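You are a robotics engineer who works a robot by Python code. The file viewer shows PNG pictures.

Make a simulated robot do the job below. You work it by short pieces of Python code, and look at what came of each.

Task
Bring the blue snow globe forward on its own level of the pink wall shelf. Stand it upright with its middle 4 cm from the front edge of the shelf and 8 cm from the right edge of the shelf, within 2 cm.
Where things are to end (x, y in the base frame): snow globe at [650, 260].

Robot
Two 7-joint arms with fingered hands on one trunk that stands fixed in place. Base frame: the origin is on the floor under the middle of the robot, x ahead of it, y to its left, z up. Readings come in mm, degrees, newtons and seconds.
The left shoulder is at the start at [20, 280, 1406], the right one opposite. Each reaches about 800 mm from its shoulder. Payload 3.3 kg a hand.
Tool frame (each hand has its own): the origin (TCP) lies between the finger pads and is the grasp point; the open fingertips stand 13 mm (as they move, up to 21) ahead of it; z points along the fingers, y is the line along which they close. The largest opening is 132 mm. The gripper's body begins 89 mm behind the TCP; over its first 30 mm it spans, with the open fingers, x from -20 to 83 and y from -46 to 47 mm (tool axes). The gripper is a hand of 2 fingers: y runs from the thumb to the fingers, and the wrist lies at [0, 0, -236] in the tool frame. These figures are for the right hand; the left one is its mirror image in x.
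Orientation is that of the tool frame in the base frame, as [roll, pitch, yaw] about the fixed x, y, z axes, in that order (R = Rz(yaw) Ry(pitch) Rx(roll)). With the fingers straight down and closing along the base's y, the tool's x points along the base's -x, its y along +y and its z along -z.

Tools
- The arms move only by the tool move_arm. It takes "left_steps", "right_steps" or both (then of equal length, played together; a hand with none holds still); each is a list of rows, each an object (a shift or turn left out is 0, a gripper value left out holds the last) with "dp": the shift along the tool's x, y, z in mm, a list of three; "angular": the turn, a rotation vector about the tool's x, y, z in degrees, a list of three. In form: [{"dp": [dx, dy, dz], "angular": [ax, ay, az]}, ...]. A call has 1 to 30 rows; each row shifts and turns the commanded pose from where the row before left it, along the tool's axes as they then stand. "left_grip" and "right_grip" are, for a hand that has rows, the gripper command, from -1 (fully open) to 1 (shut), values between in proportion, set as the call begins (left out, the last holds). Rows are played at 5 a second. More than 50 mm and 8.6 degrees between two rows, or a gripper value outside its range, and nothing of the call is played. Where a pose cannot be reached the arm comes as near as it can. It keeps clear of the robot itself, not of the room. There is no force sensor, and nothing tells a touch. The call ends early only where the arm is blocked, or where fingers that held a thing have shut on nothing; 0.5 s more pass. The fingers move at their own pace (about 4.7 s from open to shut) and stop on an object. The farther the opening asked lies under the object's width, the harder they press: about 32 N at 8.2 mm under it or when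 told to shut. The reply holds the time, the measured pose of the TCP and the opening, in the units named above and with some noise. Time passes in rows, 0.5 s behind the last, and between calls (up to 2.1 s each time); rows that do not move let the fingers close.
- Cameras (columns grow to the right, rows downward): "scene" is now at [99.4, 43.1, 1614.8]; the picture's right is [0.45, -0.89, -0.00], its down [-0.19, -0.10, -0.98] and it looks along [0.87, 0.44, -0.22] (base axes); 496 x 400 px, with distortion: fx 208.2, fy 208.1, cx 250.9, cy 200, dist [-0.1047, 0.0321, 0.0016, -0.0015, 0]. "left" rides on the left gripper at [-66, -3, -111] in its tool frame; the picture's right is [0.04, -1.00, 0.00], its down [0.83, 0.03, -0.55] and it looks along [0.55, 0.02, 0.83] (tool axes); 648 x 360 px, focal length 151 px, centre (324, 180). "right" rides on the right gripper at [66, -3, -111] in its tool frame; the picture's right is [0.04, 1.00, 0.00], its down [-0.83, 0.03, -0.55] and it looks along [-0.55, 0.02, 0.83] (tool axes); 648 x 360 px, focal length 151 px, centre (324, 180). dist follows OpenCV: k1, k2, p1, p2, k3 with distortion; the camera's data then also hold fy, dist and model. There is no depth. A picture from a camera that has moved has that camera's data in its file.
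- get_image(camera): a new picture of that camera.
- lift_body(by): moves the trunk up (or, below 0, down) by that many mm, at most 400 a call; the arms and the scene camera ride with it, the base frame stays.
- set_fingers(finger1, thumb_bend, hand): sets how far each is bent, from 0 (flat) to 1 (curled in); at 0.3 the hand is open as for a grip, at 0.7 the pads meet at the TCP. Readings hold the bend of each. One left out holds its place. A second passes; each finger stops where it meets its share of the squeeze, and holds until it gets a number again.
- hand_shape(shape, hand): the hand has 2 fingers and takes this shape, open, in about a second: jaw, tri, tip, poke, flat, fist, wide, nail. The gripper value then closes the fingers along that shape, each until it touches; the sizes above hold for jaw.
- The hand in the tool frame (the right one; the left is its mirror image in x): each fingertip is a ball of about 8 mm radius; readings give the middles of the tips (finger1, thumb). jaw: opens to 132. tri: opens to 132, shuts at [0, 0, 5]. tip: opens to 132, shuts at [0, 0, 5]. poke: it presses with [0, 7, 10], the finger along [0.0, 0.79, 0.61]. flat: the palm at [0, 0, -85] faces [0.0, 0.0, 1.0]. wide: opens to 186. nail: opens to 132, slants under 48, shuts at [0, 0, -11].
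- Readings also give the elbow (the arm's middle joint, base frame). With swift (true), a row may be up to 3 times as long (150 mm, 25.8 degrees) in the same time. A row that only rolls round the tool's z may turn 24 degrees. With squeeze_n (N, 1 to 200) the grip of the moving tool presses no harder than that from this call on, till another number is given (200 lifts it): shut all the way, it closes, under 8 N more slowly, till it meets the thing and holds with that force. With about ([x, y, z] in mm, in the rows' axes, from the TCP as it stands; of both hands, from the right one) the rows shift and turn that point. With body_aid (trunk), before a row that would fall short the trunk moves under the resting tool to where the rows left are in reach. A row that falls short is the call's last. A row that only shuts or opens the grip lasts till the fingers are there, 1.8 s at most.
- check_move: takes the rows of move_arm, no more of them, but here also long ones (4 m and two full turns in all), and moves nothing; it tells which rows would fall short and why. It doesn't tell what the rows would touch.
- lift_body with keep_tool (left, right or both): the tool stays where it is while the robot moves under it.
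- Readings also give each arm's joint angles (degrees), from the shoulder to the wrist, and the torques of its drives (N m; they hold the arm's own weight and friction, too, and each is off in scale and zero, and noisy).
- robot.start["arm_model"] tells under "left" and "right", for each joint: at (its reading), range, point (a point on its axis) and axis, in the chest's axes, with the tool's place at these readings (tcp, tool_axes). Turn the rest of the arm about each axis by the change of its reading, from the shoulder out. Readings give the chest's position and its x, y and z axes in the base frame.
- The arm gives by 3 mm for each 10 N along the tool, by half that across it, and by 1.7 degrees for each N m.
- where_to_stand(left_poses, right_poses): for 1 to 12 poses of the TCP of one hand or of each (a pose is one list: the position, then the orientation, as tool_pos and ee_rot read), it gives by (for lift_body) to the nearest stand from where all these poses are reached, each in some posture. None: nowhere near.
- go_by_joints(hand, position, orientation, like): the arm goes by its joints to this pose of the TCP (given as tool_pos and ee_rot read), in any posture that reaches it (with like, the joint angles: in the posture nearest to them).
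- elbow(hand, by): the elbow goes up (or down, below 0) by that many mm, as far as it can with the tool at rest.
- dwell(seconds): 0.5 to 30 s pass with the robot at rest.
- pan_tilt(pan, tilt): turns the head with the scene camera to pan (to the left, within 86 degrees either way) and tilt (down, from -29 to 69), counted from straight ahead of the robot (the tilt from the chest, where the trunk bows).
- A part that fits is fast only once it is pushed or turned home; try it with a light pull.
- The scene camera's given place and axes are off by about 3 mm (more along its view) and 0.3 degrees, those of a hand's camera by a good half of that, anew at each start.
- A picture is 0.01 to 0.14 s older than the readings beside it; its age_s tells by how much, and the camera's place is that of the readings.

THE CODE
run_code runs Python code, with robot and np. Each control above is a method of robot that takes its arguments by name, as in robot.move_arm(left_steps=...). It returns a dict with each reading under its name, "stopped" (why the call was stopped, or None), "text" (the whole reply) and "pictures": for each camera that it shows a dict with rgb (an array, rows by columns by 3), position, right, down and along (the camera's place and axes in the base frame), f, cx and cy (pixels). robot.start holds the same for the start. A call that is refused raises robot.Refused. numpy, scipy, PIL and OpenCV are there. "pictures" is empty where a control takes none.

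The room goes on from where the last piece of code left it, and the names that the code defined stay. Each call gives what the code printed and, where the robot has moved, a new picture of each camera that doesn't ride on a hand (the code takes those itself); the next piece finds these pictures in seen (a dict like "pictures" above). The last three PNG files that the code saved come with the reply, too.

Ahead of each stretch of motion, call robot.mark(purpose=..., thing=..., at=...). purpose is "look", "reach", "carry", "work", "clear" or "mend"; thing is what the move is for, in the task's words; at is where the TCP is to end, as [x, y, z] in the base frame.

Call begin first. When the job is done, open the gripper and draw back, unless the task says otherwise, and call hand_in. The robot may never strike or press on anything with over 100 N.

Request:
begin()

```text
The code runs in /workdir/runs/start0.
clock: 0.0
left_tool_pos: [351.0, 281.0, 1358.7]
left_ee_rot: [180.0, 0.0, 179.9]
left_opening: 131.8
left_shape: jaw
left_bend: [0.3, 0.3]
left_fingertips: [[-0.7, 74.3, 5.3], [-0.1, -75.6, 4.7]]
left_joint angles: [151.3, 28.0, -125.3, 99.3, -83.8, 50.5, -123.1]
left_joint torques: [10.3, -1.89, 3.44, -2.6, 0.06, -0.05, -0.02]
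left_elbow: [166.0, 396.0, 1634.3]
right_tool_pos: [447.0, -172.2, 1359.4]
right_ee_rot: [-179.8, 0.0, 179.9]
right_opening: 131.7
right_shape: jaw
right_bend: [0.3, 0.3]
right_fingertips: [[0.3, 73.6, 5.3], [-0.1, -74.5, 4.7]]
right_joint angles: [142.1, -4.8, -144.4, 63.1, -67.5, 70.7, 55.3]
right_joint torques: [13.29, 2.52, 0.96, -4.17, -0.04, 0.01, 0.02]
right_elbow: [216.7, -237.9, 1620.4]
trunk travel left (down, up): [-687.0, 74.0]
chest position: [5.2, 0.9, 1406.0]
chest axes: [[1.0, 0.0, -0.0044], [0.0, 1.0, -0.0008], [0.0044, 0.0008, 1.0]]
head pan, tilt: [26.6, 12.3]
at 0 s; pictures: scene
```

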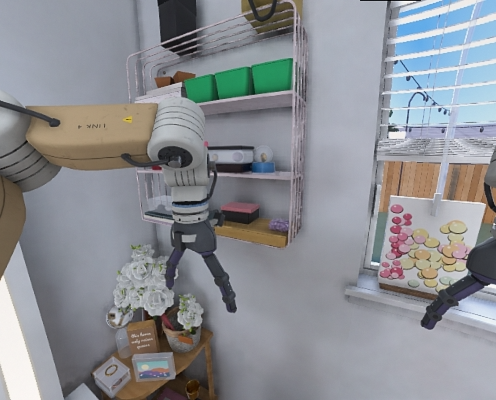

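```python
from PIL import Image
import cv2
print(robot.start.keys())
print(robot.start['arm_model'])
def save(p,name,scale=1,crop=None):
    im=Image.fromarray(p['rgb'])
    if crop: im=im.crop(crop)
    im=im.resize((int(im.width*scale),int(im.height*scale)),Image.LANCZOS); im.save(name)
S0=robot.get_image(camera='scene')['pictures']['scene']
print({k:v for k,v in S0.items() if k!='rgb'})
L0=robot.get_image(camera='left')['pictures']['left']
R0=robot.get_image(camera='right')['pictures']['right']
print({k:v for k,v in L0.items() if k!='rgb'})
save(S0,'s.png',6,(180,100,340,260));save(L0,'l.png',2);save(R0,'r.png',2)
```

```text
dict_keys(['stopped', 'text', 'clock', 'left_tool_pos', 'left_ee_rot', 'left_opening', 'left_shape', 'left_bend', 'left_fingertips', 'left_joint angles', 'left_joint torques', 'left_elbow', 'right_tool_pos', 'right_ee_rot', 'right_opening', 'right_shape', 'right_bend', 'right_fingertips', 'right_joint angles', 'right_joint torques', 'right_elbow', 'trunk travel left (down, up)', 'chest position', 'chest axes', 'head pan, tilt', 'pictures', 'arm_model'])
{'left': {'at': [151.27, 27.98, -125.29, 99.25, -83.75, 50.51, -123.11], 'range': [[-66.0, 170.0], [-23.0, 147.0], [-147.0, 147.0], [2.0, 144.0], [-84.0, 84.0], [-115.0, 115.0], [-172.0, 172.0]], 'point': [[15.1, 213.0, 1.1], [15.1, 279.1, 1.2], [51.9, 320.0, 69.0], [157.4, 395.1, 228.9], [293.9, 249.1, 237.9], [340.0, 279.0, 193.2], [340.3, 279.0, 138.2]], 'axis': [[0.0, -1.0, -0.0008], [-0.8786, -0.0004, 0.4776], [-0.4217, -0.4685, -0.7763], [0.5877, 0.5107, -0.6275], [-0.5273, -0.3465, -0.7758], [-0.5461, 0.8377, -0.003], [-0.0071, -0.001, 1.0]], 'slides': [False, False, False, False, False, False, False], 'tcp': [341.6, 279.2, -43.1], 'tool_axes': [[-1.0, 0.0001, -0.0071], [0.0001, 1.0, 0.001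], [0.0071, 0.001, -1.0]]}, 'right': {'at': [142.14, -4.75, -144.42, 63.14, -67.55, 70.7, 55.28], 'range': [[-66.0, 170.0], [-23.0, 147.0], [-147.0, 147.0], [2.0, 144.0], [-84.0, 84.0], [-115.0, 115.0], [-172.0, 172.0]], 'point': [[15.1, -215.3, 0.8], [15.1, -281.4, 0.7], [68.3, -274.2, 69.7], [209.8, -241.0, 215.3], [380.3, -136.5, 218.2], [435.4, -174.5, 195.2], [435.7, -174.5, 140.2]], 'axis': [[0.0, -1.0, -0.0008], [0.7916, 0.0005, -0.611], [0.6089, 0.0822, 0.789], [-0.5017, 0.8103, 0.3028], [0.2657, -0.1888, 0.9454], [0.5692, 0.8222, 0.0043], [0.0065, 0.0007, -1.0]], 'slides': [False, False, False, False, False, False, False], 'tcp': [436.9, -174.4, -41.2], 'tool_axes': [[-1.0, -0.0004, -0.0065], [-0.0004, 1.0, 0.0007], [0.0065, 0.0007, -1.0]]}}
{'position': array([  99.4,   43.1, 1614.8]), 'right': array([ 4.476e-01, -8.943e-01, -8.000e-04]), 'down': array([-0.194 , -0.0962, -0.9763]), 'along': array([ 0.873 ,  0.4371, -0.2165]), 'f': 208.2, 'cx': 250.9, 'cy': 200.0, 'fy': 208.1, 'dist': array([-0.1047,  0.0321,  0.0016, -0.0015,  0.    ]), 'model': 'radial', 'age_s': 0.025}
{'position': array([ 417.7,  278. , 1469.4]), 'right': array([-4.110e-02, -9.992e-01,  6.000e-04]), 'down': array([-0.8319,  0.0345,  0.5538]), 'along': array([-0.5534,  0.0222, -0.8326]), 'f': 151.4, 'cx': 324.0, 'cy': 180.0, 'age_s': 0.018}
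at 0 s; pictures: s.png, l.png, r.png
```

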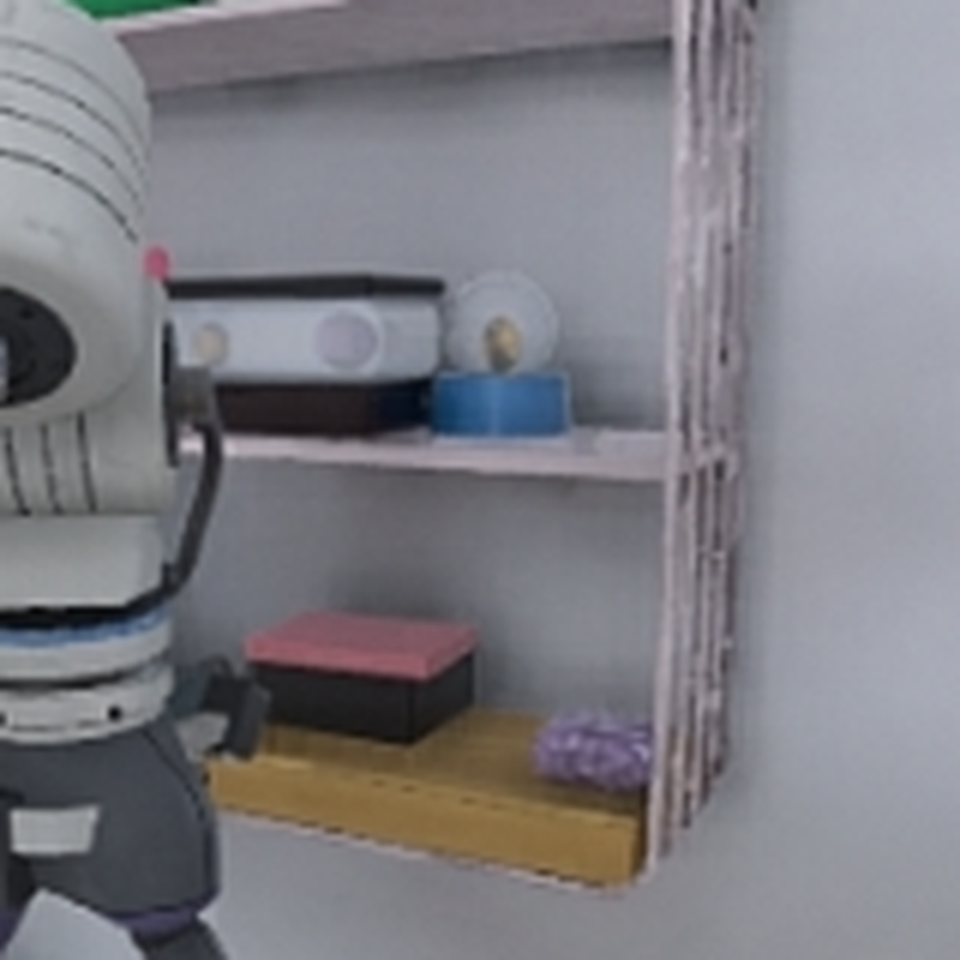

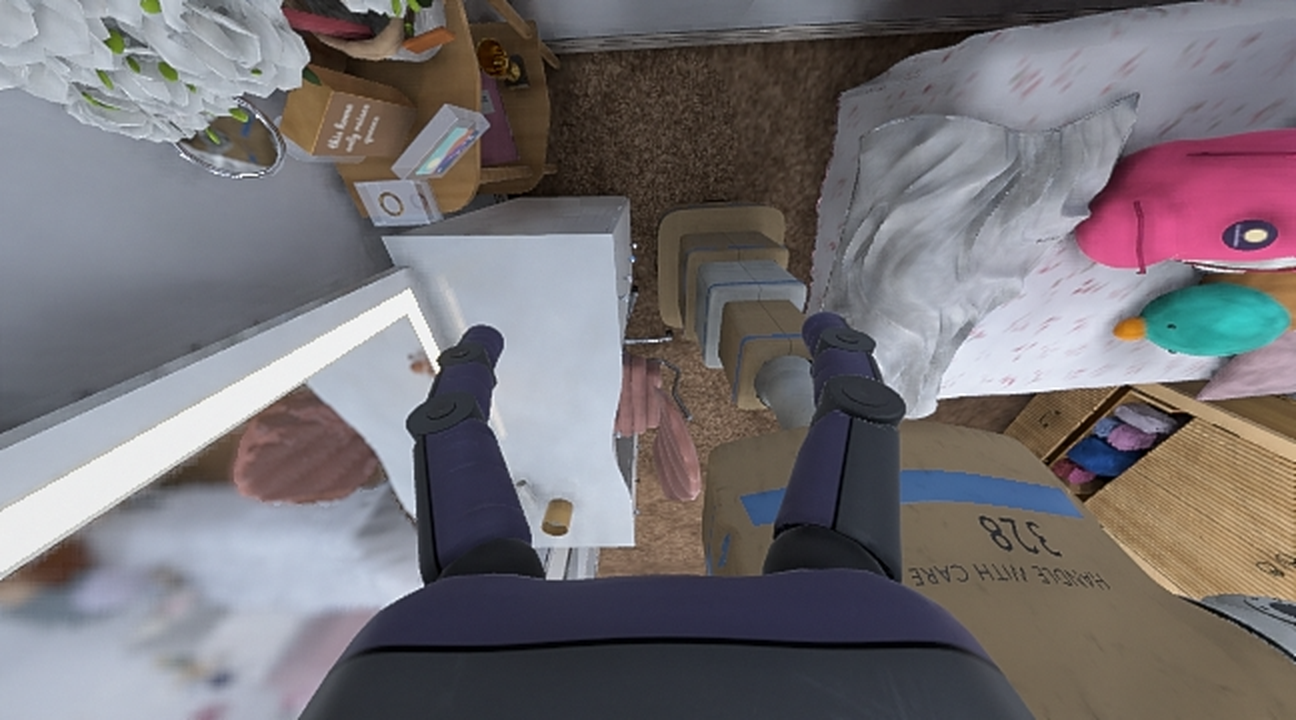

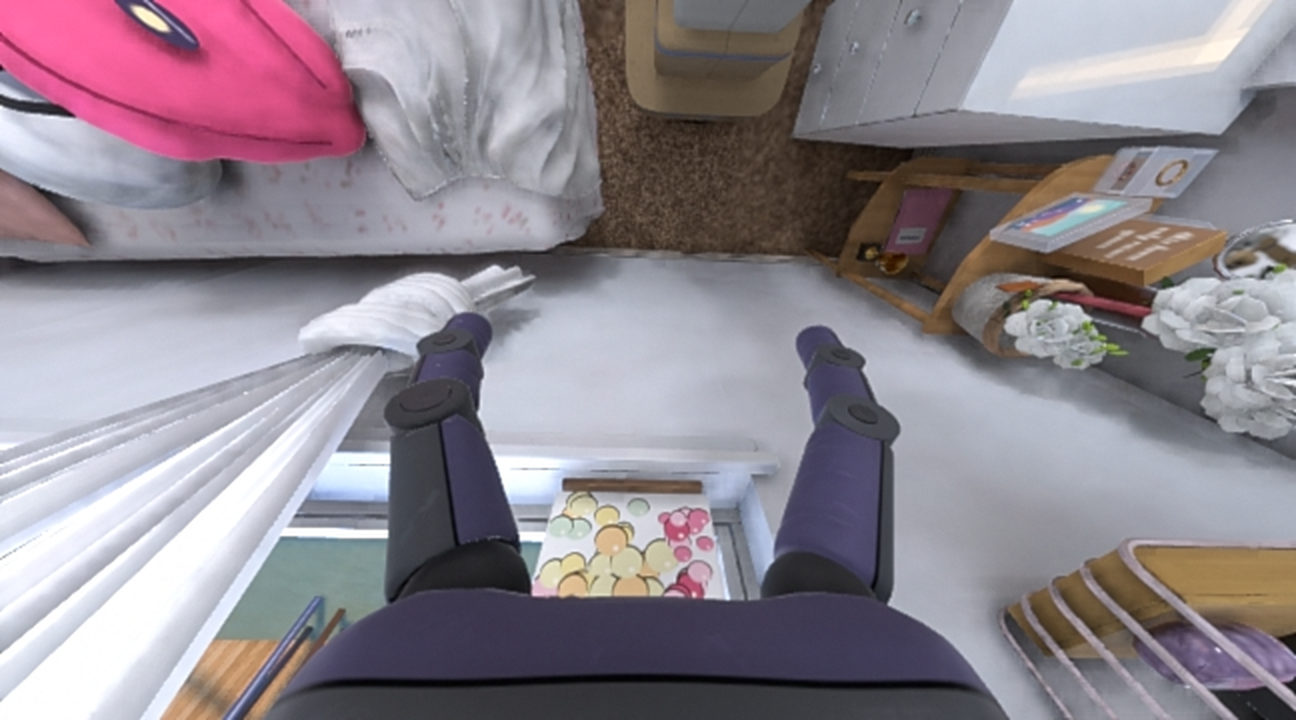

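```python
def ray(p,u,v):
    if 'dist' in p:
        K=np.array([[p['f'],0,p['cx']],[0,p['fy'],p['cy']],[0,0,1]])
        x,y=cv2.undistortPointsIter(np.array([[[u,v]]],float),K,p['dist'],None,None,(3,100,1e-9))[0,0]
    else: x,y=(u-p['cx'])/p['f'],(v-p['cy'])/p['f']
    d=x*p['right']+y*p['down']+p['along']; return d/np.linalg.norm(d)
def hit(p,u,v,ax,val):
    d=ray(p,u,v); return p['position']+d*(val-p['position'][ax])/d[ax]
def proj(p,P):
    q=np.array(P,float)-p['position']; c=np.array([q@p['right'],q@p['down'],q@p['along']])
    if 'dist' in p:
        K=np.array([[p['f'],0,p['cx']],[0,p['fy'],p['cy']],[0,0,1]])
        return cv2.projectPoints(c.reshape(1,3),np.zeros(3),np.zeros(3),K,p['dist'])[0][0,0]
    return np.array([p['cx']+p['f']*c[0]/c[2],p['cy']+p['f']*c[1]/c[2]])
np.set_printoptions(precision=1,suppress=True)
def c6(u,v): return 180+u/6-.5,100+v/6-.5
for n,(u,v) in dict(fr_top=(665,457),fr_bot=(665,482),fl=(230,440),upfr=(670,2),lowtop=(640,820),lowbot=(630,882),lowl=(210,765)).items():
    print(n,hit(S0,*c6(u,v),0,610))
for n,(u,v) in dict(bl=(433,432),br=(570,432),bm=(500,436),bt=(500,376),top=(503,270),sl=(445,325),sr=(560,325)).items():
    print(n,[hit(S0,*c6(u,v),0,x) for x in (680,720,760)])
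imgs=[robot.get_image(camera='scene')['pictures']['scene']['rgb'].astype(float) for i in range(8)]
S0a=dict(S0); S0a['rgb']=np.mean(imgs,0).astype(np.uint8)
save(S0a,'s.png',3); save(S0a,'s2.png',12,(220,130,310,195))
```

```text
fr_top [ 610.   187.7 1561.9]
fr_bot [ 610.   187.4 1551.3]
fl [ 610.   408.8 1560.3]
upfr [ 610.   190.8 1744.1]
lowtop [ 610.   192.5 1398.8]
lowbot [ 610.   195.9 1367.8]
lowl [ 610.   429.1 1386.8]
bl [array([ 680. ,  331. , 1561.7]), array([ 720. ,  350.9, 1558. ]), array([ 760. ,  370.7, 1554.4])]
br [array([ 680. ,  255.9, 1564.5]), array([ 720. ,  270.6, 1561.1]), array([ 760. ,  285.3, 1557.6])]
bm [array([ 680. ,  293.3, 1561.1]), array([ 720. ,  310.6, 1557.4]), array([ 760. ,  327.8, 1553.7])]
bt [array([ 680. ,  293.6, 1591.1]), array([ 720. ,  310.9, 1589.4]), array([ 760. ,  328.2, 1587.8])]
top [array([ 680. ,  292.5, 1643. ]), array([ 720. ,  309.7, 1645. ]), array([ 760. ,  326.8, 1646.9])]
sl [array([ 680. ,  324.2, 1616.2]), array([ 720. ,  343.6, 1616.3]), array([ 760. ,  362.9, 1616.4])]
sr [array([ 680. ,  262.1, 1616.3]), array([ 720. ,  277.2, 1616.4]), array([ 760. ,  292.3, 1616.5])]
at 0 s; pictures: s.png, s2.png
```

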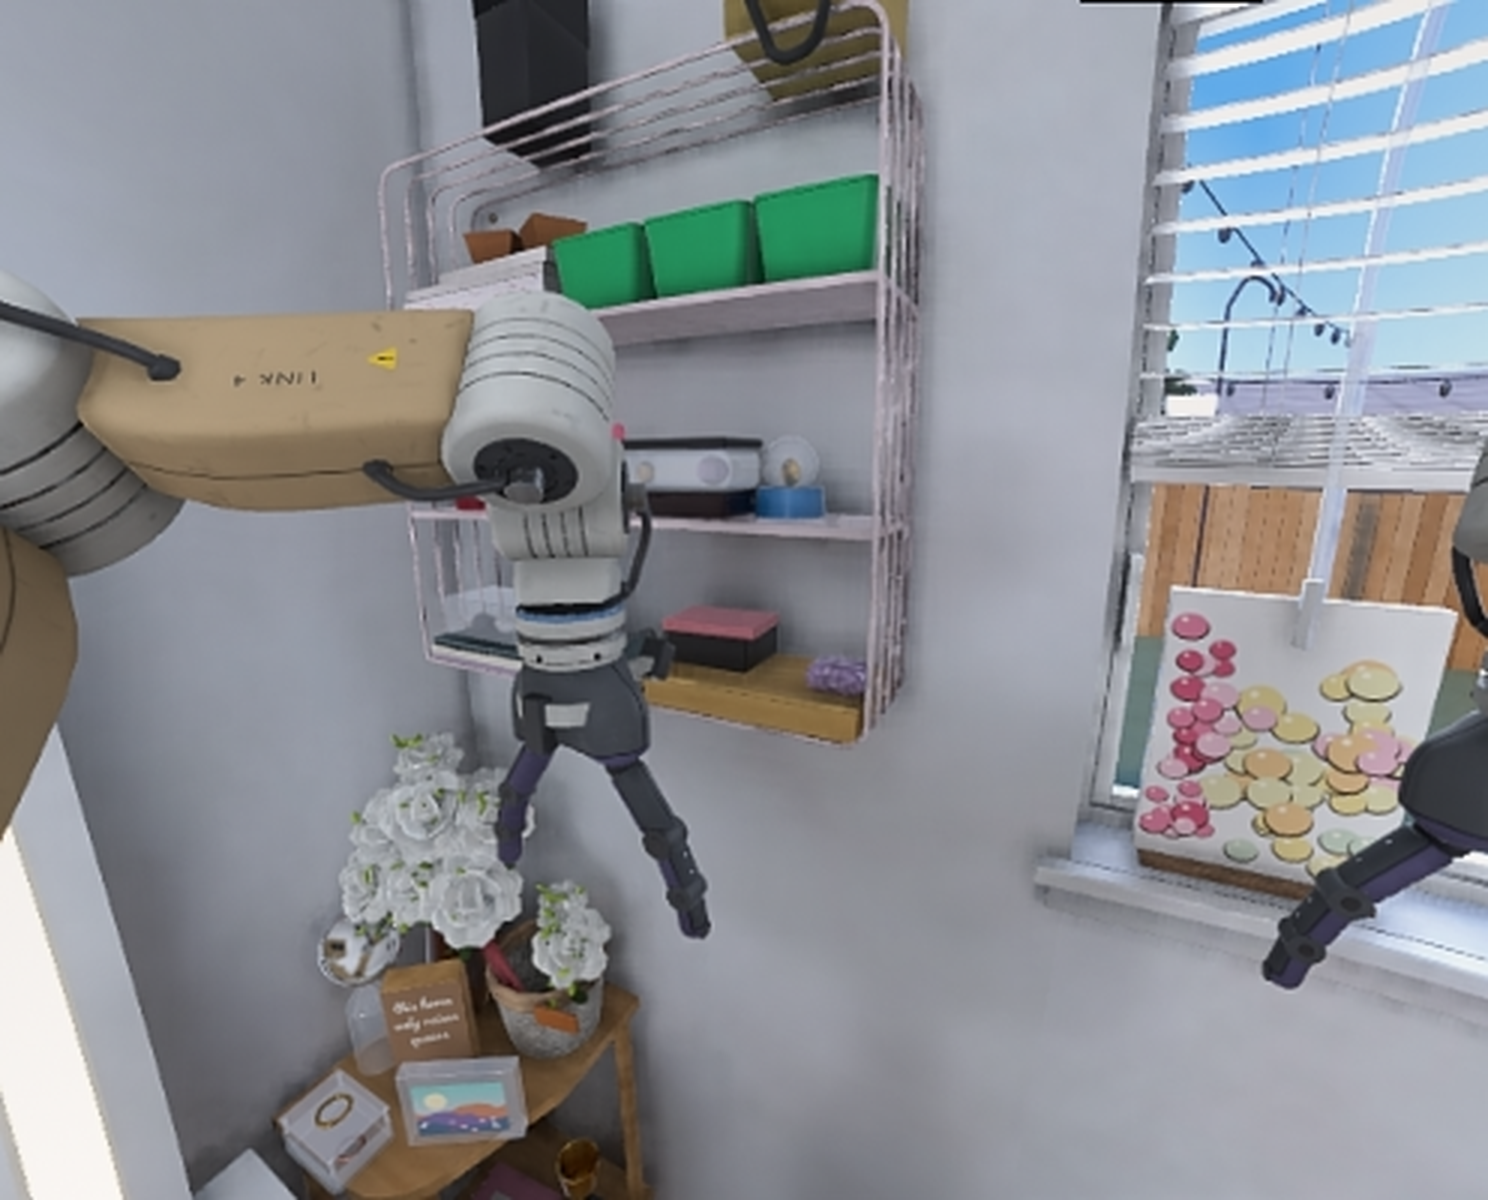

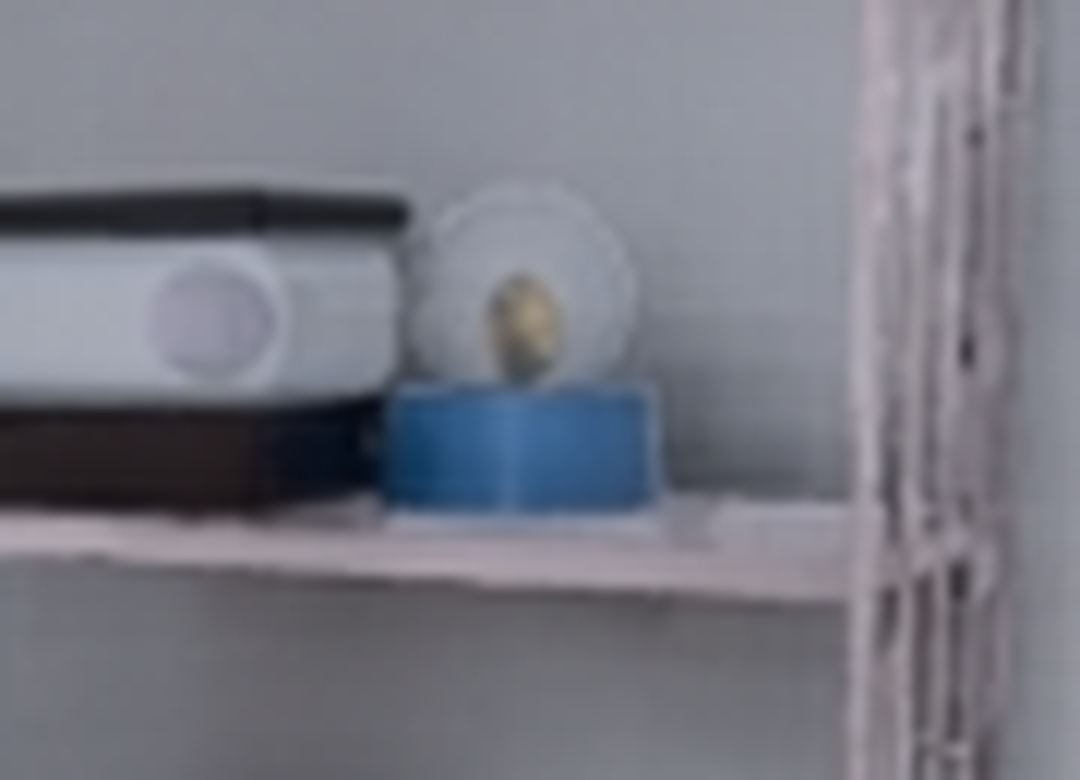

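```python
from scipy.spatial.transform import Rotation as Rot, Slerp
def Rm(e): return Rot.from_euler('xyz',e,degrees=True)
def grasp_R(pitch,yaw=0):  # pitch: fingers below the horizontal
    return Rot.from_euler('z',yaw,degrees=True)*Rot.from_euler('y',90+pitch,degrees=True)
def pose(p,R): return [float(x) for x in p]+[float(x) for x in R.as_euler('xyz',degrees=True)]
print(grasp_R(15).as_matrix().round(2))
for pitch in (10,15,20):
  for yaw in (0,15):
    R=grasp_R(pitch,yaw)
    r=robot.where_to_stand(left_poses=[pose([540,280,1620],R),pose([715,305,1580],R),pose([650,260,1580],R)])
    print(pitch,yaw,r['text'])
def c12(u,v): return 220+u/12-.5,130+v/12-.5
for n,(u,v) in dict(boxfr=(265,512),boxbr=(385,495),lidbr=(410,212),lidfr=(262,210),back=(750,500),cornerback=(985,545)).items():
    print(n,hit(S0,*c12(u,v),2,1562),[hit(S0,*c12(u,v),0,x) for x in (630,700,740)])
```

```text
[[-0.3  0.   1. ]
 [ 0.   1.   0. ]
 [-1.   0.  -0.3]]
10 0 by: 0.0
10 15 by: 0.0
15 0 by: 0.0
15 15 by: 0.0
20 0 by: None
20 15 by: None
boxfr [ 641.9  345.6 1562. ] [array([ 630. ,  339. , 1563.2]), array([ 700. ,  378. , 1556.3]), array([ 740. ,  400.3, 1552.5])]
boxbr [ 702.9  342.7 1562. ] [array([ 630. ,  306.5, 1568.4]), array([ 700. ,  341.3, 1562.3]), array([ 740. ,  361.1, 1558.8])]
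lidbr [-1370.6  -668.6  1562. ] [array([ 630. ,  300. , 1633.9]), array([ 700. ,  333.9, 1636.4]), array([ 740. ,  353.3, 1637.8])]
lidfr [-1292.8  -733.4  1562. ] [array([ 630. ,  339. , 1634.9]), array([ 700. ,  378.1, 1637.6]), array([ 740. ,  400.4, 1639.1])]
back [ 733.3  250.3 1562. ] [array([ 630. ,  216.5, 1570.6]), array([ 700. ,  239.4, 1564.8]), array([ 740. ,  252.5, 1561.4])]
cornerback [ 642.5  166.7 1562. ] [array([ 630. ,  163.8, 1563.2]), array([ 700. ,  179.8, 1556.4]), array([ 740. ,  188.9, 1552.5])]
at 0 s; pictures: scene
```

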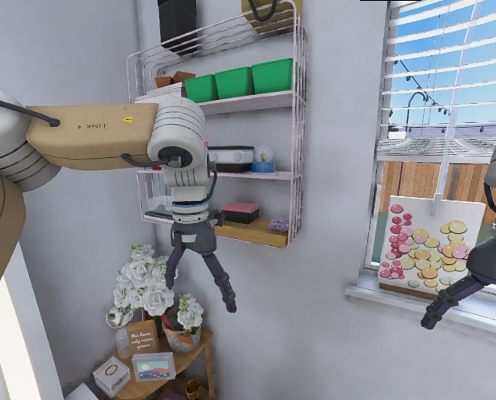

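```python
print('wall',[hit(L0,u/2,v/2,2,0) for u,v in [(560,54),(960,36)]],[hit(R0,u/2,v/2,2,0) for u,v in [(580,247),(800,255)]])
def c3(u,v): return u/3-.5,v/3-.5
for n,(u,v) in dict(upR=(876,272),upM=(610,309),topR=(850,5),topL=(400,162),botL=(430,660),botR=(850,744),midL=(412,512),postL=(382,200)).items():
    print(n,hit(S0,*c3(u,v),0,610))
def rows_between(p0,R0_,wps):
    rows=[];p=np.array(p0,float);R=R0_
    for q,Q in wps:
        rows.append({'dp':[float(x) for x in R.inv().apply(np.array(q)-p)],'angular':[float(x) for x in (R.inv()*Q).as_rotvec(degrees=True)]})
        p=np.array(q,float);R=Q
    return rows
st=robot.start
p0=np.array(st['left_tool_pos']);Rs=Rm(st['left_ee_rot'])
def wrist_path(p0,Ra,p1,Rb,n):
    w0=p0+Ra.apply([0,0,-236]);w1=np.array(p1)+Rb.apply([0,0,-236])
    sl=Slerp([0,1],Rot.concatenate([Ra,Rb]));out=[]
    for i in range(1,n+1):
        t=i/n; s=0.5*t+0.5*(3*t*t-2*t**3)
        R=sl(min(s,1)); out.append((w0+(w1-w0)*s+R.apply([0,0,236]),R))
    return out
for yaw in (0,10,15):
    Rg=grasp_R(12,yaw)
    pre=np.array([700,300,1580])-Rg.apply([0,0,150])
    wp=wrist_path(p0,Rs,pre,Rg,13)
    rows=rows_between(p0,Rs,wp+[(np.array([700,300,1580]),Rg),(np.array([650,260,1580]),Rg)])
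    print(yaw,pre,robot.check_move(left_steps=rows)['text'])
print([w[0] for w in wp])
```

```text
wall [array([733.5, 571.1,   0. ]), array([ 721.4, -799.1,    0. ])] [array([ 733.1, -479.8,    0. ]), array([726.4, 559.2,   0. ])]
upR [ 610.   190.4 1766.3]
upM [ 610.   455.9 1766.1]
topR [ 610.   214.6 1969.8]
topL [ 610.   763.2 1973.6]
botL [ 610.   792.3 1358.3]
botR [ 610.   200.5 1363.9]
midL [ 610.   795.5 1558.9]
postL [ 610.   803.  1939.6]
0 [ 553.3  300.  1611.2] every row is in reach
left fingertips at the last pose, as now bent (base frame): [[653.0, 334.0, 1579.0], [654.0, 185.0, 1579.0]]
10 [ 555.5  274.5 1611.2] every row is in reach
left fingertips at the last pose, as now bent (base frame): [[640.0, 333.0, 1579.0], [666.0, 187.0, 1579.0]]
15 [ 558.3  262.  1611.2] every row is in reach
left fingertips at the last pose, as now bent (base frame): [[634.0, 332.0, 1580.0], [673.0, 188.0, 1579.0]]
[array([ 365.2,  279.3, 1362.3]), array([ 383.8,  277.4, 1368.4]), array([ 405.8,  275.3, 1378. ]), array([ 429.8,  273.4, 1391.6]), array([ 454.3,  271.6, 1409.6]), array([ 478.1,  270.1, 1431.8]), array([ 499.8,  268.7, 1457.5]), array([ 518.4,  267.5, 1485.8]), array([ 533.3,  266.4, 1515.2]), array([ 544.3,  265.2, 1544. ]), array([ 551.7,  264. , 1570.7]), array([ 556. ,  262.9, 1593.6]), array([ 558.3,  262. , 1611.2])]
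at 0 s; pictures: scene
```

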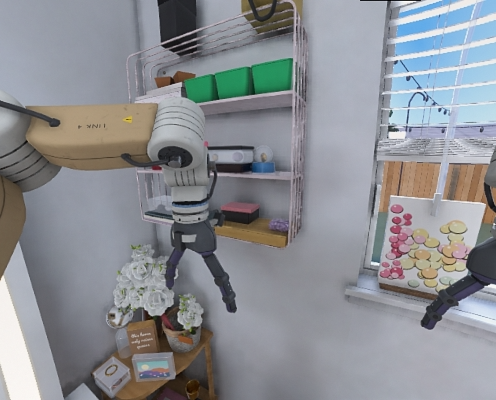

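```python
Rg=grasp_R(12,15)
pre=np.array([690,298,1585])-Rg.apply([0,0,135])
wp=wrist_path(p0,Rs,pre,Rg,13)
rows=rows_between(p0,Rs,wp)
print(pre,max(np.linalg.norm(r['dp']) for r in rows),max(np.linalg.norm(r['angular']) for r in rows))
robot.mark(purpose='reach',thing='blue snow globe',at=[float(x) for x in pre])
r=robot.move_arm(left_steps=rows,left_grip=-0.35)
print(r['text'])
cmd_p,cmd_R=pre.copy(),Rg
def avg(cam,n=6):
    ps=[robot.get_image(camera=cam)['pictures'][cam] for i in range(n)]
    a=dict(ps[-1]); a['rgb']=np.mean([p['rgb'].astype(float) for p in ps],0).astype(np.uint8)
    for k in ('position','right','down','along'): a[k]=np.mean([p[k] for p in ps],0)
    return a
L1=avg('left'); print(L1['position'])
save(L1,'l.png',2); save(L1,'l2.png',6,(230,60,430,220))
```

```text
[ 562.4  263.8 1613.1] 34.21276982874853 7.60817961616864
clock: 3.8
left_tool_pos: [561.7, 262.9, 1613.5]
left_ee_rot: [179.1, 78.0, -165.8]
left_opening: 88.1
left_shape: jaw
left_bend: [0.43, 0.43]
left_fingertips: [[0.3, 52.2, 4.8], [-0.3, -52.8, 5.0]]
left_joint angles: [156.6, 17.2, -120.1, 89.4, -70.9, -14.7, -101.9]
left_joint torques: [10.18, -0.33, 2.87, -3.52, 0.38, -0.78, -0.02]
left_elbow: [143.6, 342.4, 1662.0]
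right_tool_pos: [446.7, -172.7, 1359.4]
right_ee_rot: [-179.8, 0.0, 179.9]
right_opening: 131.7
right_shape: jaw
right_bend: [0.3, 0.3]
right_fingertips: [[0.3, 73.6, 5.3], [-0.1, -74.5, 4.7]]
right_joint angles: [142.2, -4.9, -144.6, 63.0, -67.6, 70.9, 55.2]
right_joint torques: [13.82, 2.93, 1.03, -3.94, -0.02, 0.03, 0.02]
right_elbow: [215.9, -240.0, 1617.0]
left joints allow a turn about the tool's z of: [80.0, -280.0]
trunk travel left (down, up): [-687.0, 74.0]
chest position: [5.1, -0.2, 1405.6]
chest axes: [[1.0, 0.0, -0.0043], [0.0, 1.0, -0.0004], [0.0043, 0.0004, 1.0]]
head pan, tilt: [26.6, 12.3]
[ 468.8  233.8 1701.5]
at 4 s; pictures: scene, l.png, l2.png
```

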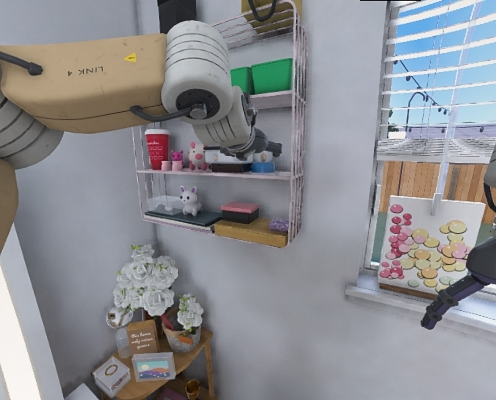

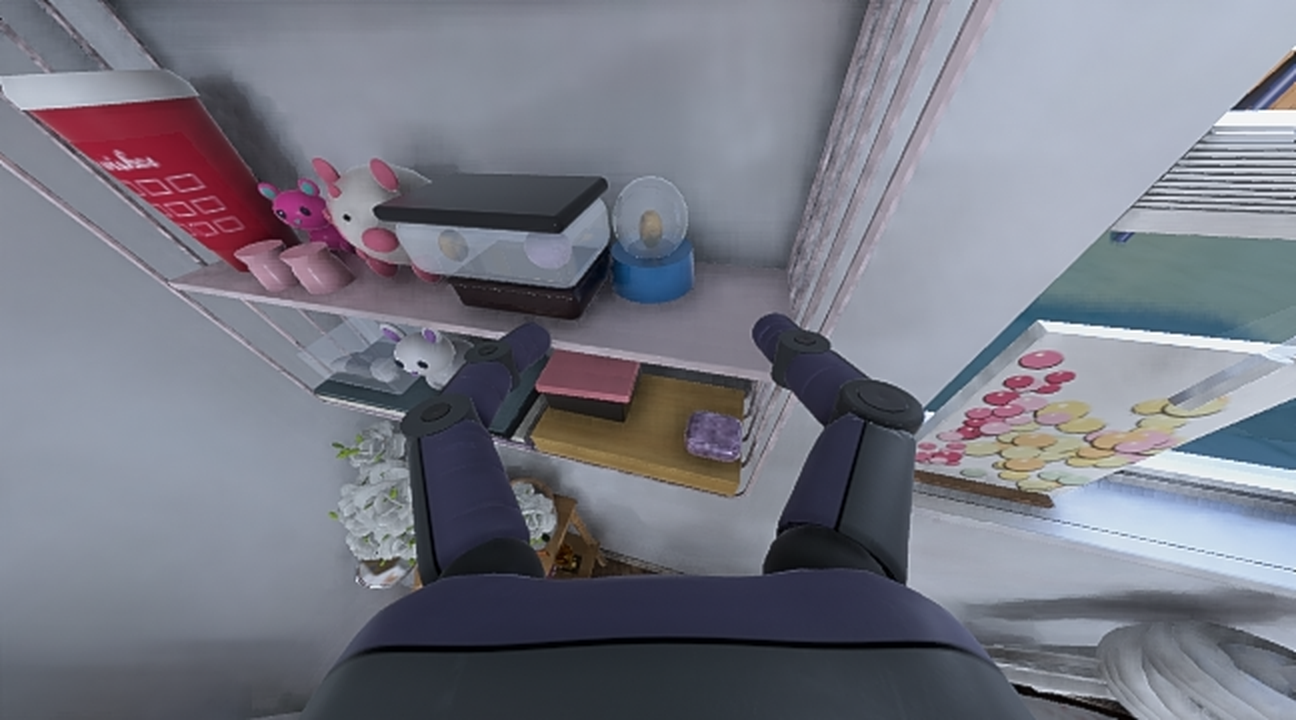

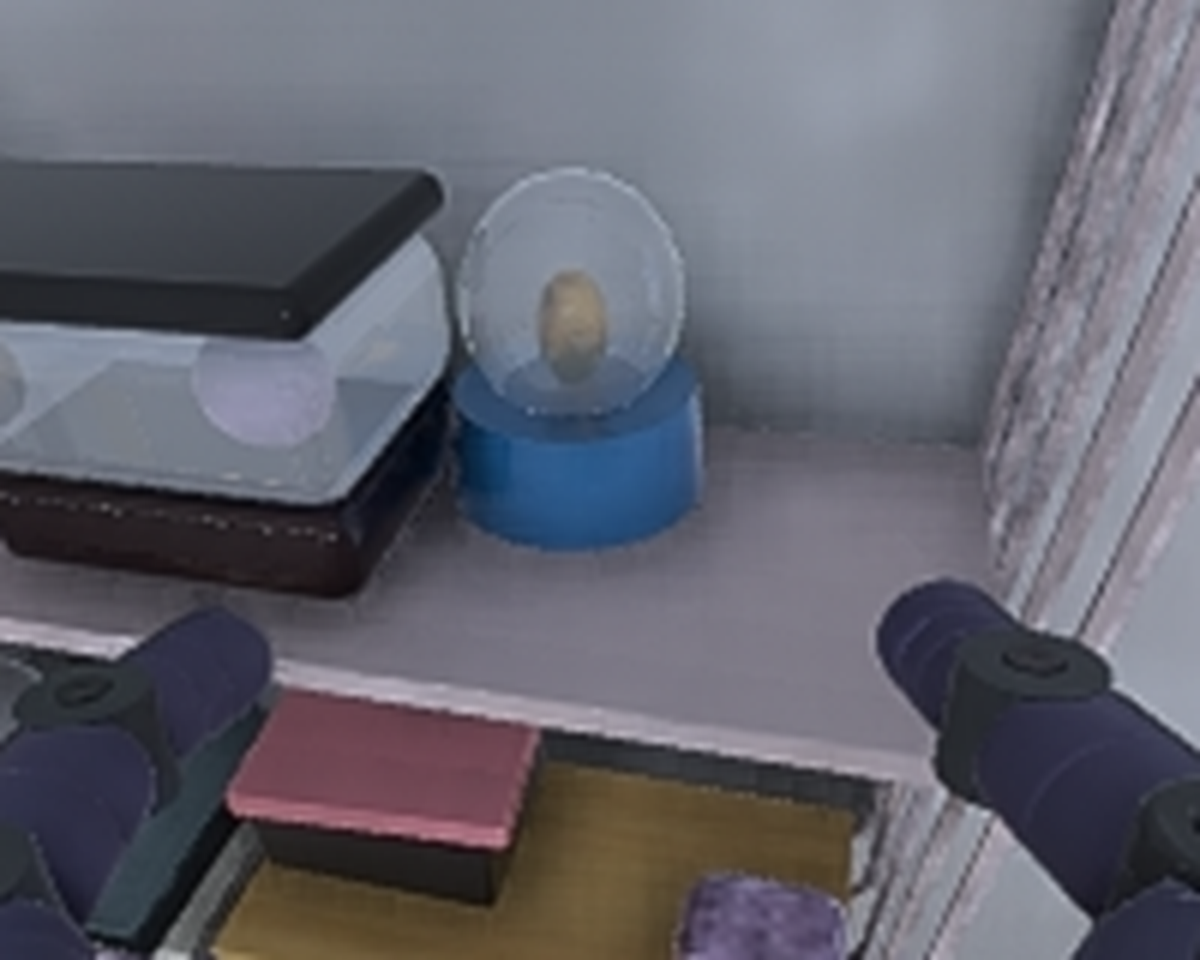

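```python
def l6(u,v): return 230+u/6-.5,60+v/6-.5
def tri(obs):
    A=np.zeros((3,3));b=np.zeros(3)
    for p,(u,v) in obs:
        d=ray(p,u,v);M=np.eye(3)-np.outer(d,d);A+=M;b+=M@p['position']
    X=np.linalg.solve(A,b)
    return X,[proj(p,X)-np.array(uv) for p,uv in obs]
print('sphere',tri([(S0,c12(524,296)),(L1,l6(572,292))]))
print('egg',tri([(S0,c12(524,330)),(L1,l6(574,326))]))
print('lid fr',tri([(S0,c12(262,190)),(L1,l6(288,290))]))
print('lid br',tri([(S0,c12(408,210)),(L1,l6(440,185))]))
print('box fr bottom',tri([(S0,c12(262,512)),(L1,l6(350,597))]))
print('ball',tri([(S0,c12(212,322)),(L1,l6(263,384))]))
print('pink lid fr',tri([(S0,c6(425,655)),(L1,l6(507,828))]))
for z in (1558,1562):
  print(z)
  for n,(u,v) in dict(f1=(20,618),f2=(300,662),f3=(600,706),f4=(920,754),b1=(720,428),b2=(975,447),r1=(993,570),gfront=(578,549),boxfr=(355,596),boxfl=(20,555),boxr=(440,450)).items():
    print(n,hit(L1,*l6(u,v),2,z))
def topview(p,z,name,xr=(580,760),yr=(160,420),s=4):
    xs=np.arange(xr[1],xr[0],-1/s);ys=np.arange(yr[1],yr[0],-1/s)
    X,Y=np.meshgrid(xs,ys,indexing='ij');Q=np.stack([X,Y,np.full_like(X,z)],-1)-p['position']
    u=p['cx']+p['f']*(Q@p['right'])/(Q@p['along']);v=p['cy']+p['f']*(Q@p['down'])/(Q@p['along'])
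    im=cv2.remap(p['rgb'],u.astype(np.float32),v.astype(np.float32),cv2.INTER_CUBIC)
    for x in range(xr[0],xr[1],20):
        cv2.line(im,(0,(xr[1]-x)*s),(im.shape[1],(xr[1]-x)*s),(255,255,0),1);cv2.putText(im,str(x),(0,(xr[1]-x)*s),0,.5,(255,0,0))
    for y in range(yr[0],yr[1],20):
        cv2.line(im,((yr[1]-y)*s,0),((yr[1]-y)*s,im.shape[0]),(255,255,0),1);cv2.putText(im,str(y),((yr[1]-y)*s,15),0,.5,(255,0,0))
    Image.fromarray(im).save(name)
topview(L1,1560,'t1.png');topview(L1,1590,'t2.png');topview(L1,1638,'t3.png')
```

```text
sphere (array([ 691.6,  296. , 1615.4]), [array([ 0.5, -0.2]), array([-1.1,  0.5])])
egg (array([ 692.2,  296.1, 1606.9]), [array([ 0.6, -0.2]), array([-1.1,  0.5])])
lid fr (array([ 625.2,  333.7, 1639. ]), [array([0.8, 0.1]), array([-2.1, -0. ])])
lid br (array([ 694.5,  329.1, 1637.2]), [array([ 0.8, -0.2]), array([-1.6,  0.6])])
box fr bottom (array([ 629.3,  338.7, 1563.2]), [array([0.2, 0. ]), array([-0.4,  0. ])])
ball (array([ 648.4,  361.1, 1607.9]), [array([0.8, 0.1]), array([-1.8, -0.1])])
pink lid fr (array([ 646.8,  315.7, 1452.4]), [array([ 1. , -0.1]), array([-1.4,  0.3])])
1558
f1 [ 610.   423.9 1558. ]
f2 [ 609.4  343.4 1558. ]
f3 [ 609.8  269.2 1558. ]
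f4 [ 609.9  200.5 1558. ]
b1 [ 740.8  260.5 1558. ]
b2 [ 742.3  183.6 1558. ]
r1 [ 679.1  182.1 1558. ]
gfront [ 667.7  288.9 1558. ]
boxfr [ 636.2  340.8 1558. ]
boxfl [ 634.6  443.1 1558. ]
boxr [ 711.6  345.  1558. ]
1562
f1 [ 606.   418.6 1562. ]
f2 [ 605.5  340.3 1562. ]
f3 [ 605.9  268.2 1562. ]
f4 [ 606.   201.5 1562. ]
b1 [ 733.2  259.7 1562. ]
b2 [ 734.7  185.  1562. ]
r1 [ 673.3  183.6 1562. ]
gfront [ 662.2  287.3 1562. ]
boxfr [ 631.5  337.8 1562. ]
boxfl [ 630.   437.3 1562. ]
boxr [ 704.8  341.9 1562. ]
at 4 s; pictures: t1.png, t2.png, t3.png
```

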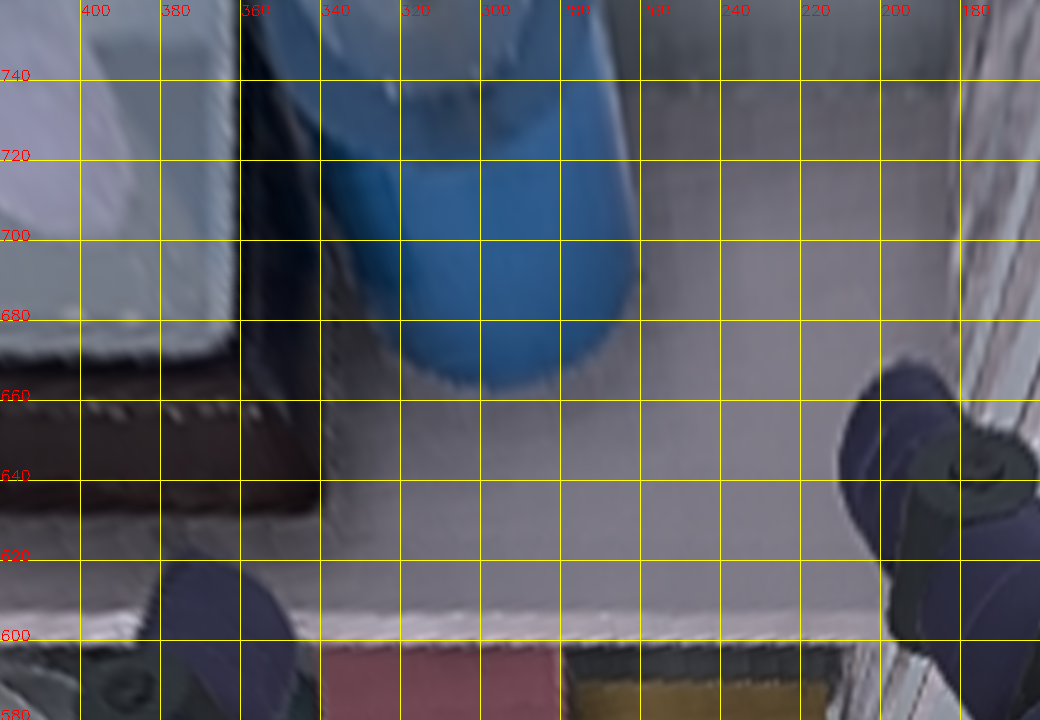

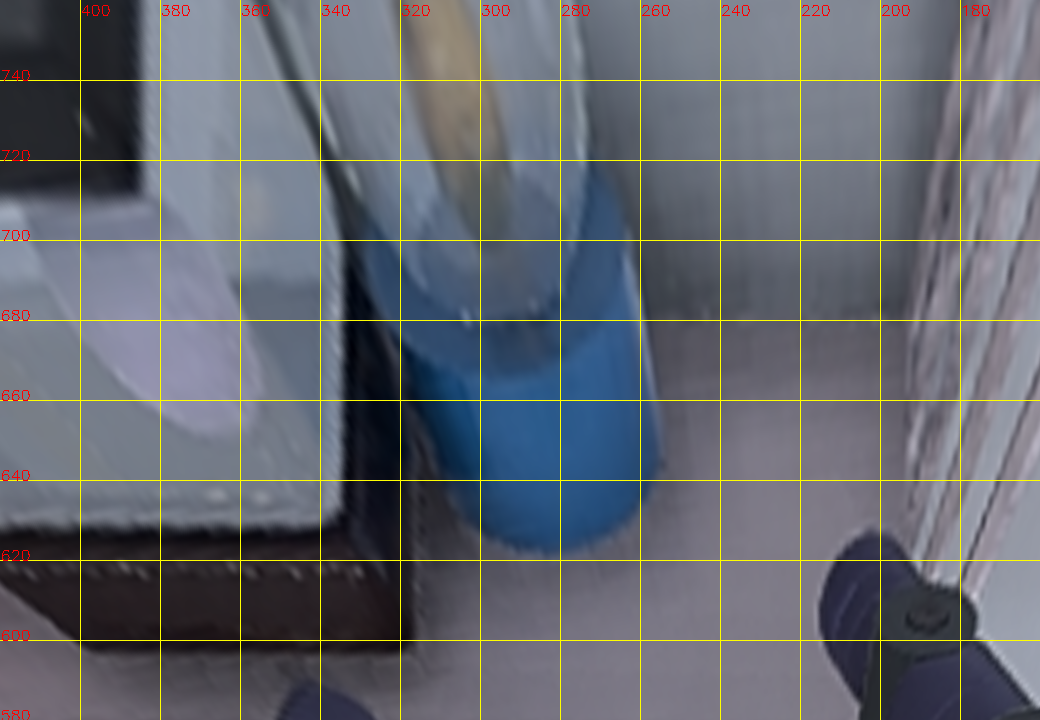

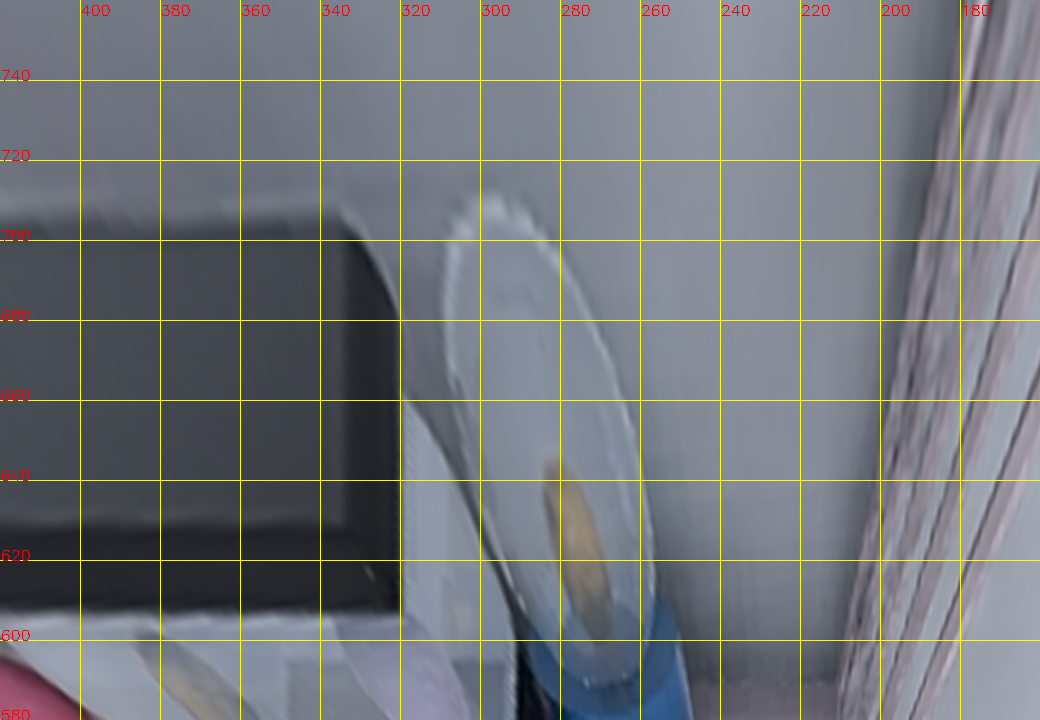

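```python
def toolcam(p,pos,R):
    q=dict(p); q['position']=R.inv().apply(p['position']-pos)
    for k in ('right','down','along'): q[k]=R.inv().apply(p[k])
    return q
T1=toolcam(L1,np.array(r['left_tool_pos']),Rm(r['left_ee_rot']))
T0=toolcam(L0,p0,Rs); TS=toolcam(S0a,p0,Rs)
def planeview(p,xv,name,zr=(-100,30),yr=(-100,100),s=5):
    zs=np.arange(zr[1],zr[0],-1/s);ys=np.arange(yr[1],yr[0],-1/s)
    Z,Y=np.meshgrid(zs,ys,indexing='ij');Q=np.stack([np.full_like(Z,xv),Y,Z],-1)-p['position']
    a=(Q@p['right'])/(Q@p['along']);b=(Q@p['down'])/(Q@p['along'])
    if 'dist' in p:
        k1,k2,p1,p2,_=p['dist'];r2=a*a+b*b;k=1+k1*r2+k2*r2*r2
        a,b=a*k+2*p1*a*b+p2*(r2+2*a*a),b*k+p1*(r2+2*b*b)+2*p2*a*b
    im=cv2.remap(p['rgb'],(p['cx']+p['f']*a).astype(np.float32),(p['cy']+p['f']*b).astype(np.float32),cv2.INTER_CUBIC)
    im=(255*(im/255.)**.7).astype(np.uint8)
    for x in range(zr[0],zr[1],20):
        cv2.line(im,(0,(zr[1]-x)*s),(im.shape[1],(zr[1]-x)*s),(255,255,0),1);cv2.putText(im,str(x),(0,(zr[1]-x)*s),0,.5,(255,0,0))
    for y in range(yr[0],yr[1],20):
        cv2.line(im,((yr[1]-y)*s,0),((yr[1]-y)*s,im.shape[0]),(255,255,0),1);cv2.putText(im,str(y),((yr[1]-y)*s,15),0,.5,(255,0,0))
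    Image.fromarray(im).save(name)
planeview(T1,0,'a.png');planeview(T1,-10,'b.png');planeview(TS,0,'c.png',zr=(-280,30),s=3)
print(TS['position'])
```

```text
[ 251.2 -238.3 -256.1]
at 4 s; pictures: a.png, b.png, c.png
```

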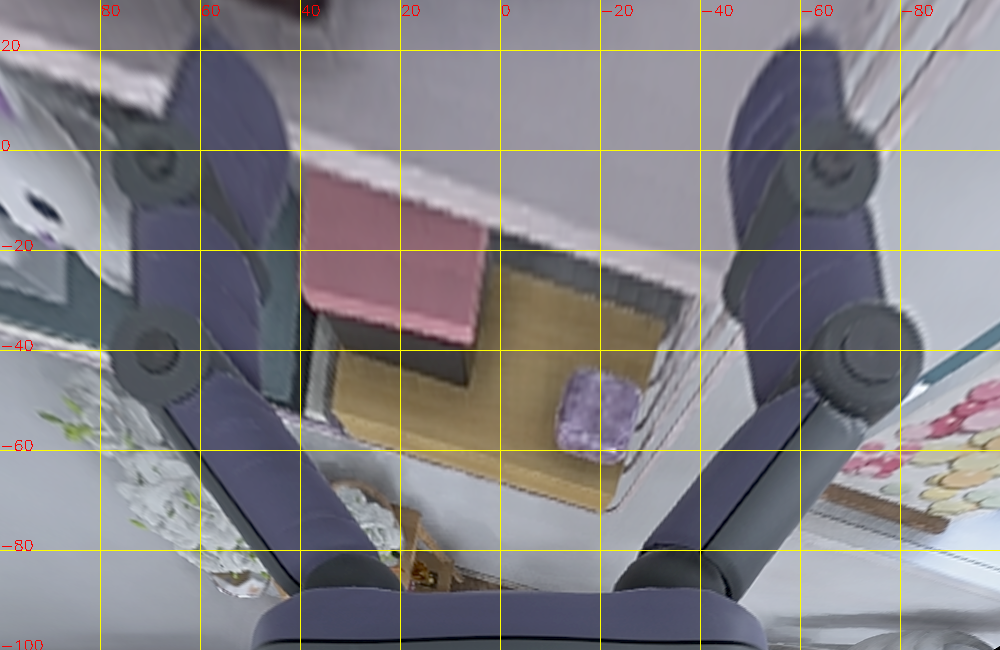

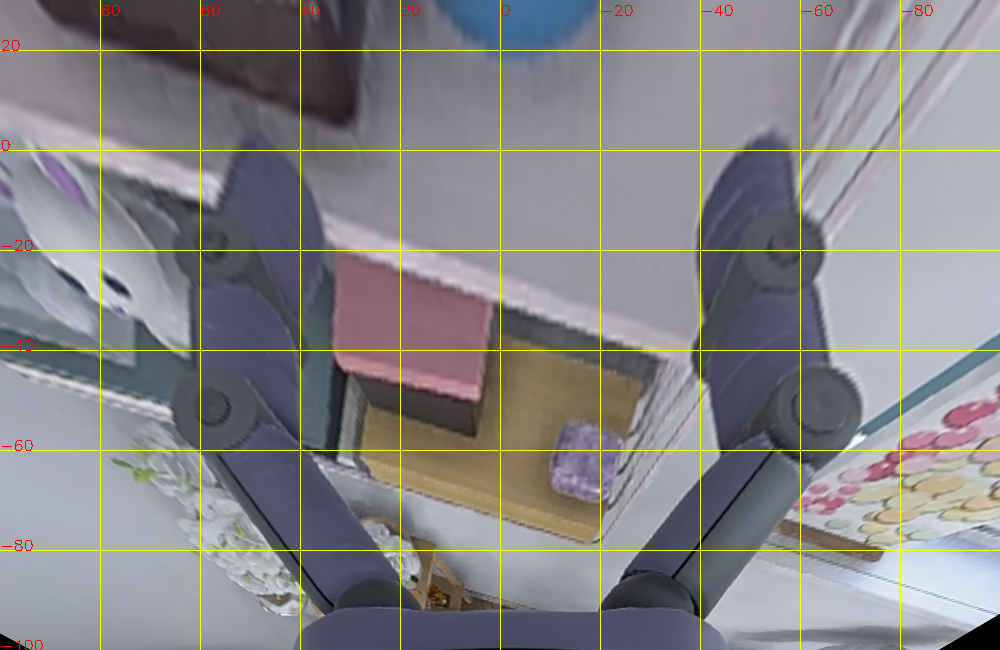

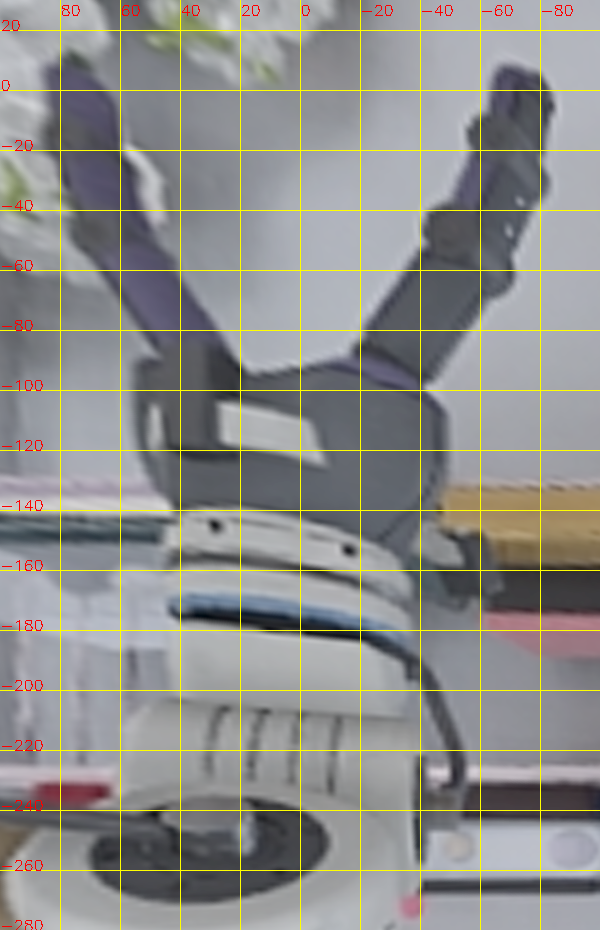

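```python
save(L1,'a.png',6,(360,0,520,200))
# sphere radius
for p,a,b in ((L1,l6(459,295),l6(686,290)),(S0,c12(412,296),c12(639,296))):
    d1,d2=ray(p,*a),ray(p,*b); ang=np.arccos(d1@d2)/2; print('r',np.sin(ang)*np.linalg.norm(np.array([696,295,1615])-p['position']))
d1,d2=ray(L1,*l6(572,168)),ray(L1,*l6(572,417)); d=(d1+d2)/np.linalg.norm(d1+d2); print(L1['position']+d*(696-L1['position'][0])/d[0], np.sin(np.arccos(d1@d2)/2)*251)
for u,v in [(985,0),(880,210),(826,328)]:
    print('post',hit(L1,u/2-.5,v/2-.5,0,612))
print('post S',hit(S0,*c12(868,420),0,612))
for yaw,off in ((30,0),(36,15),(40,24),(44,28)):
  for pitch in (0,5,10):
    R=grasp_R(pitch,yaw); g=np.array([696,295,1613])+R.apply([0,off,-5])
    rows=rows_between(cmd_p,cmd_R,[(g-R.apply([0,0,55]),R),(g,R),(g+[0,0,10],R)])
    print(yaw,off,pitch,g,robot.check_move(left_steps=rows)['text'].split('\nleft fingertips')[0])
```

```text
r 28.13041575569328
r 28.815037392290275
[ 696.   295.6 1612.8] 27.992523181871086
post [ 612.   178.6 1707.1]
post [ 612.   179.8 1654.2]
post [ 612.   178.7 1595. ]
post S [ 612.   185.4 1589.8]
30 0 0 [ 691.7  292.5 1613. ] every row is in reach
30 0 5 [ 691.7  292.5 1613.4] every row is in reach
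30 0 10 [ 691.7  292.5 1613.9] left hand would fall short: row 2, 3 (row 2: joint 3 at its end (1 is at the shoulder); short by 19.0 mm and 0.0 degrees; another posture of the arm reaches the last pose; with body_aid the robot looks for a place from which the rows are in reach)
36 15 0 [ 683.1  304.2 1613. ] every row is in reach
36 15 5 [ 683.2  304.2 1613.4] every row is in reach
36 15 10 [ 683.2  304.2 1613.9] left hand would fall short: row 1, 3 (row 1: the arm can't take that pose from this posture; short by 6.0 mm and 1.0 degrees; another posture of the arm reaches the last pose; with body_aid the robot looks for a place from which the rows are in reach)
40 24 0 [ 676.7  310.2 1613. ] every row is in reach
40 24 5 [ 676.8  310.2 1613.4] left hand would fall short: row 1 (row 1: the arm would meet the robot's body; short by 6.0 mm and 2.0 degrees; another posture of the arm reaches the last pose; with body_aid the robot looks for a place from which the rows are in reach)
40 24 10 [ 676.8  310.2 1613.9] left hand would fall short: row 1, 2, 3 (row 1: the arm would meet the robot's body; short by 12.0 mm and 4.0 degrees; another posture of the arm reaches the last pose; with body_aid the robot looks for a place from which the rows are in reach)
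44 28 0 [ 673.   311.7 1613. ] left hand would fall short: row 1 (row 1: the arm would meet the robot's body; short by 10.0 mm and 4.0 degrees; another posture of the arm reaches the last pose; with body_aid the robot looks for a place from which the rows are in reach)
44 28 5 [ 673.   311.7 1613.4] left hand would fall short: row 1, 3 (row 1: the arm would meet the robot's body; short by 13.0 mm and 6.0 degrees; another posture of the arm reaches the last pose; with body_aid the robot looks for a place from which the rows are in reach)
44 28 10 [ 673.   311.7 1613.9] left hand would fall short: row 1, 2, 3 (row 1: the arm can't take that pose from this posture; short by 18.0 mm and 7.0 degrees; another posture of the arm reaches the last pose; with body_aid the robot looks for a place from which the rows are in reach)
at 4 s; pictures: scene, a.png
```

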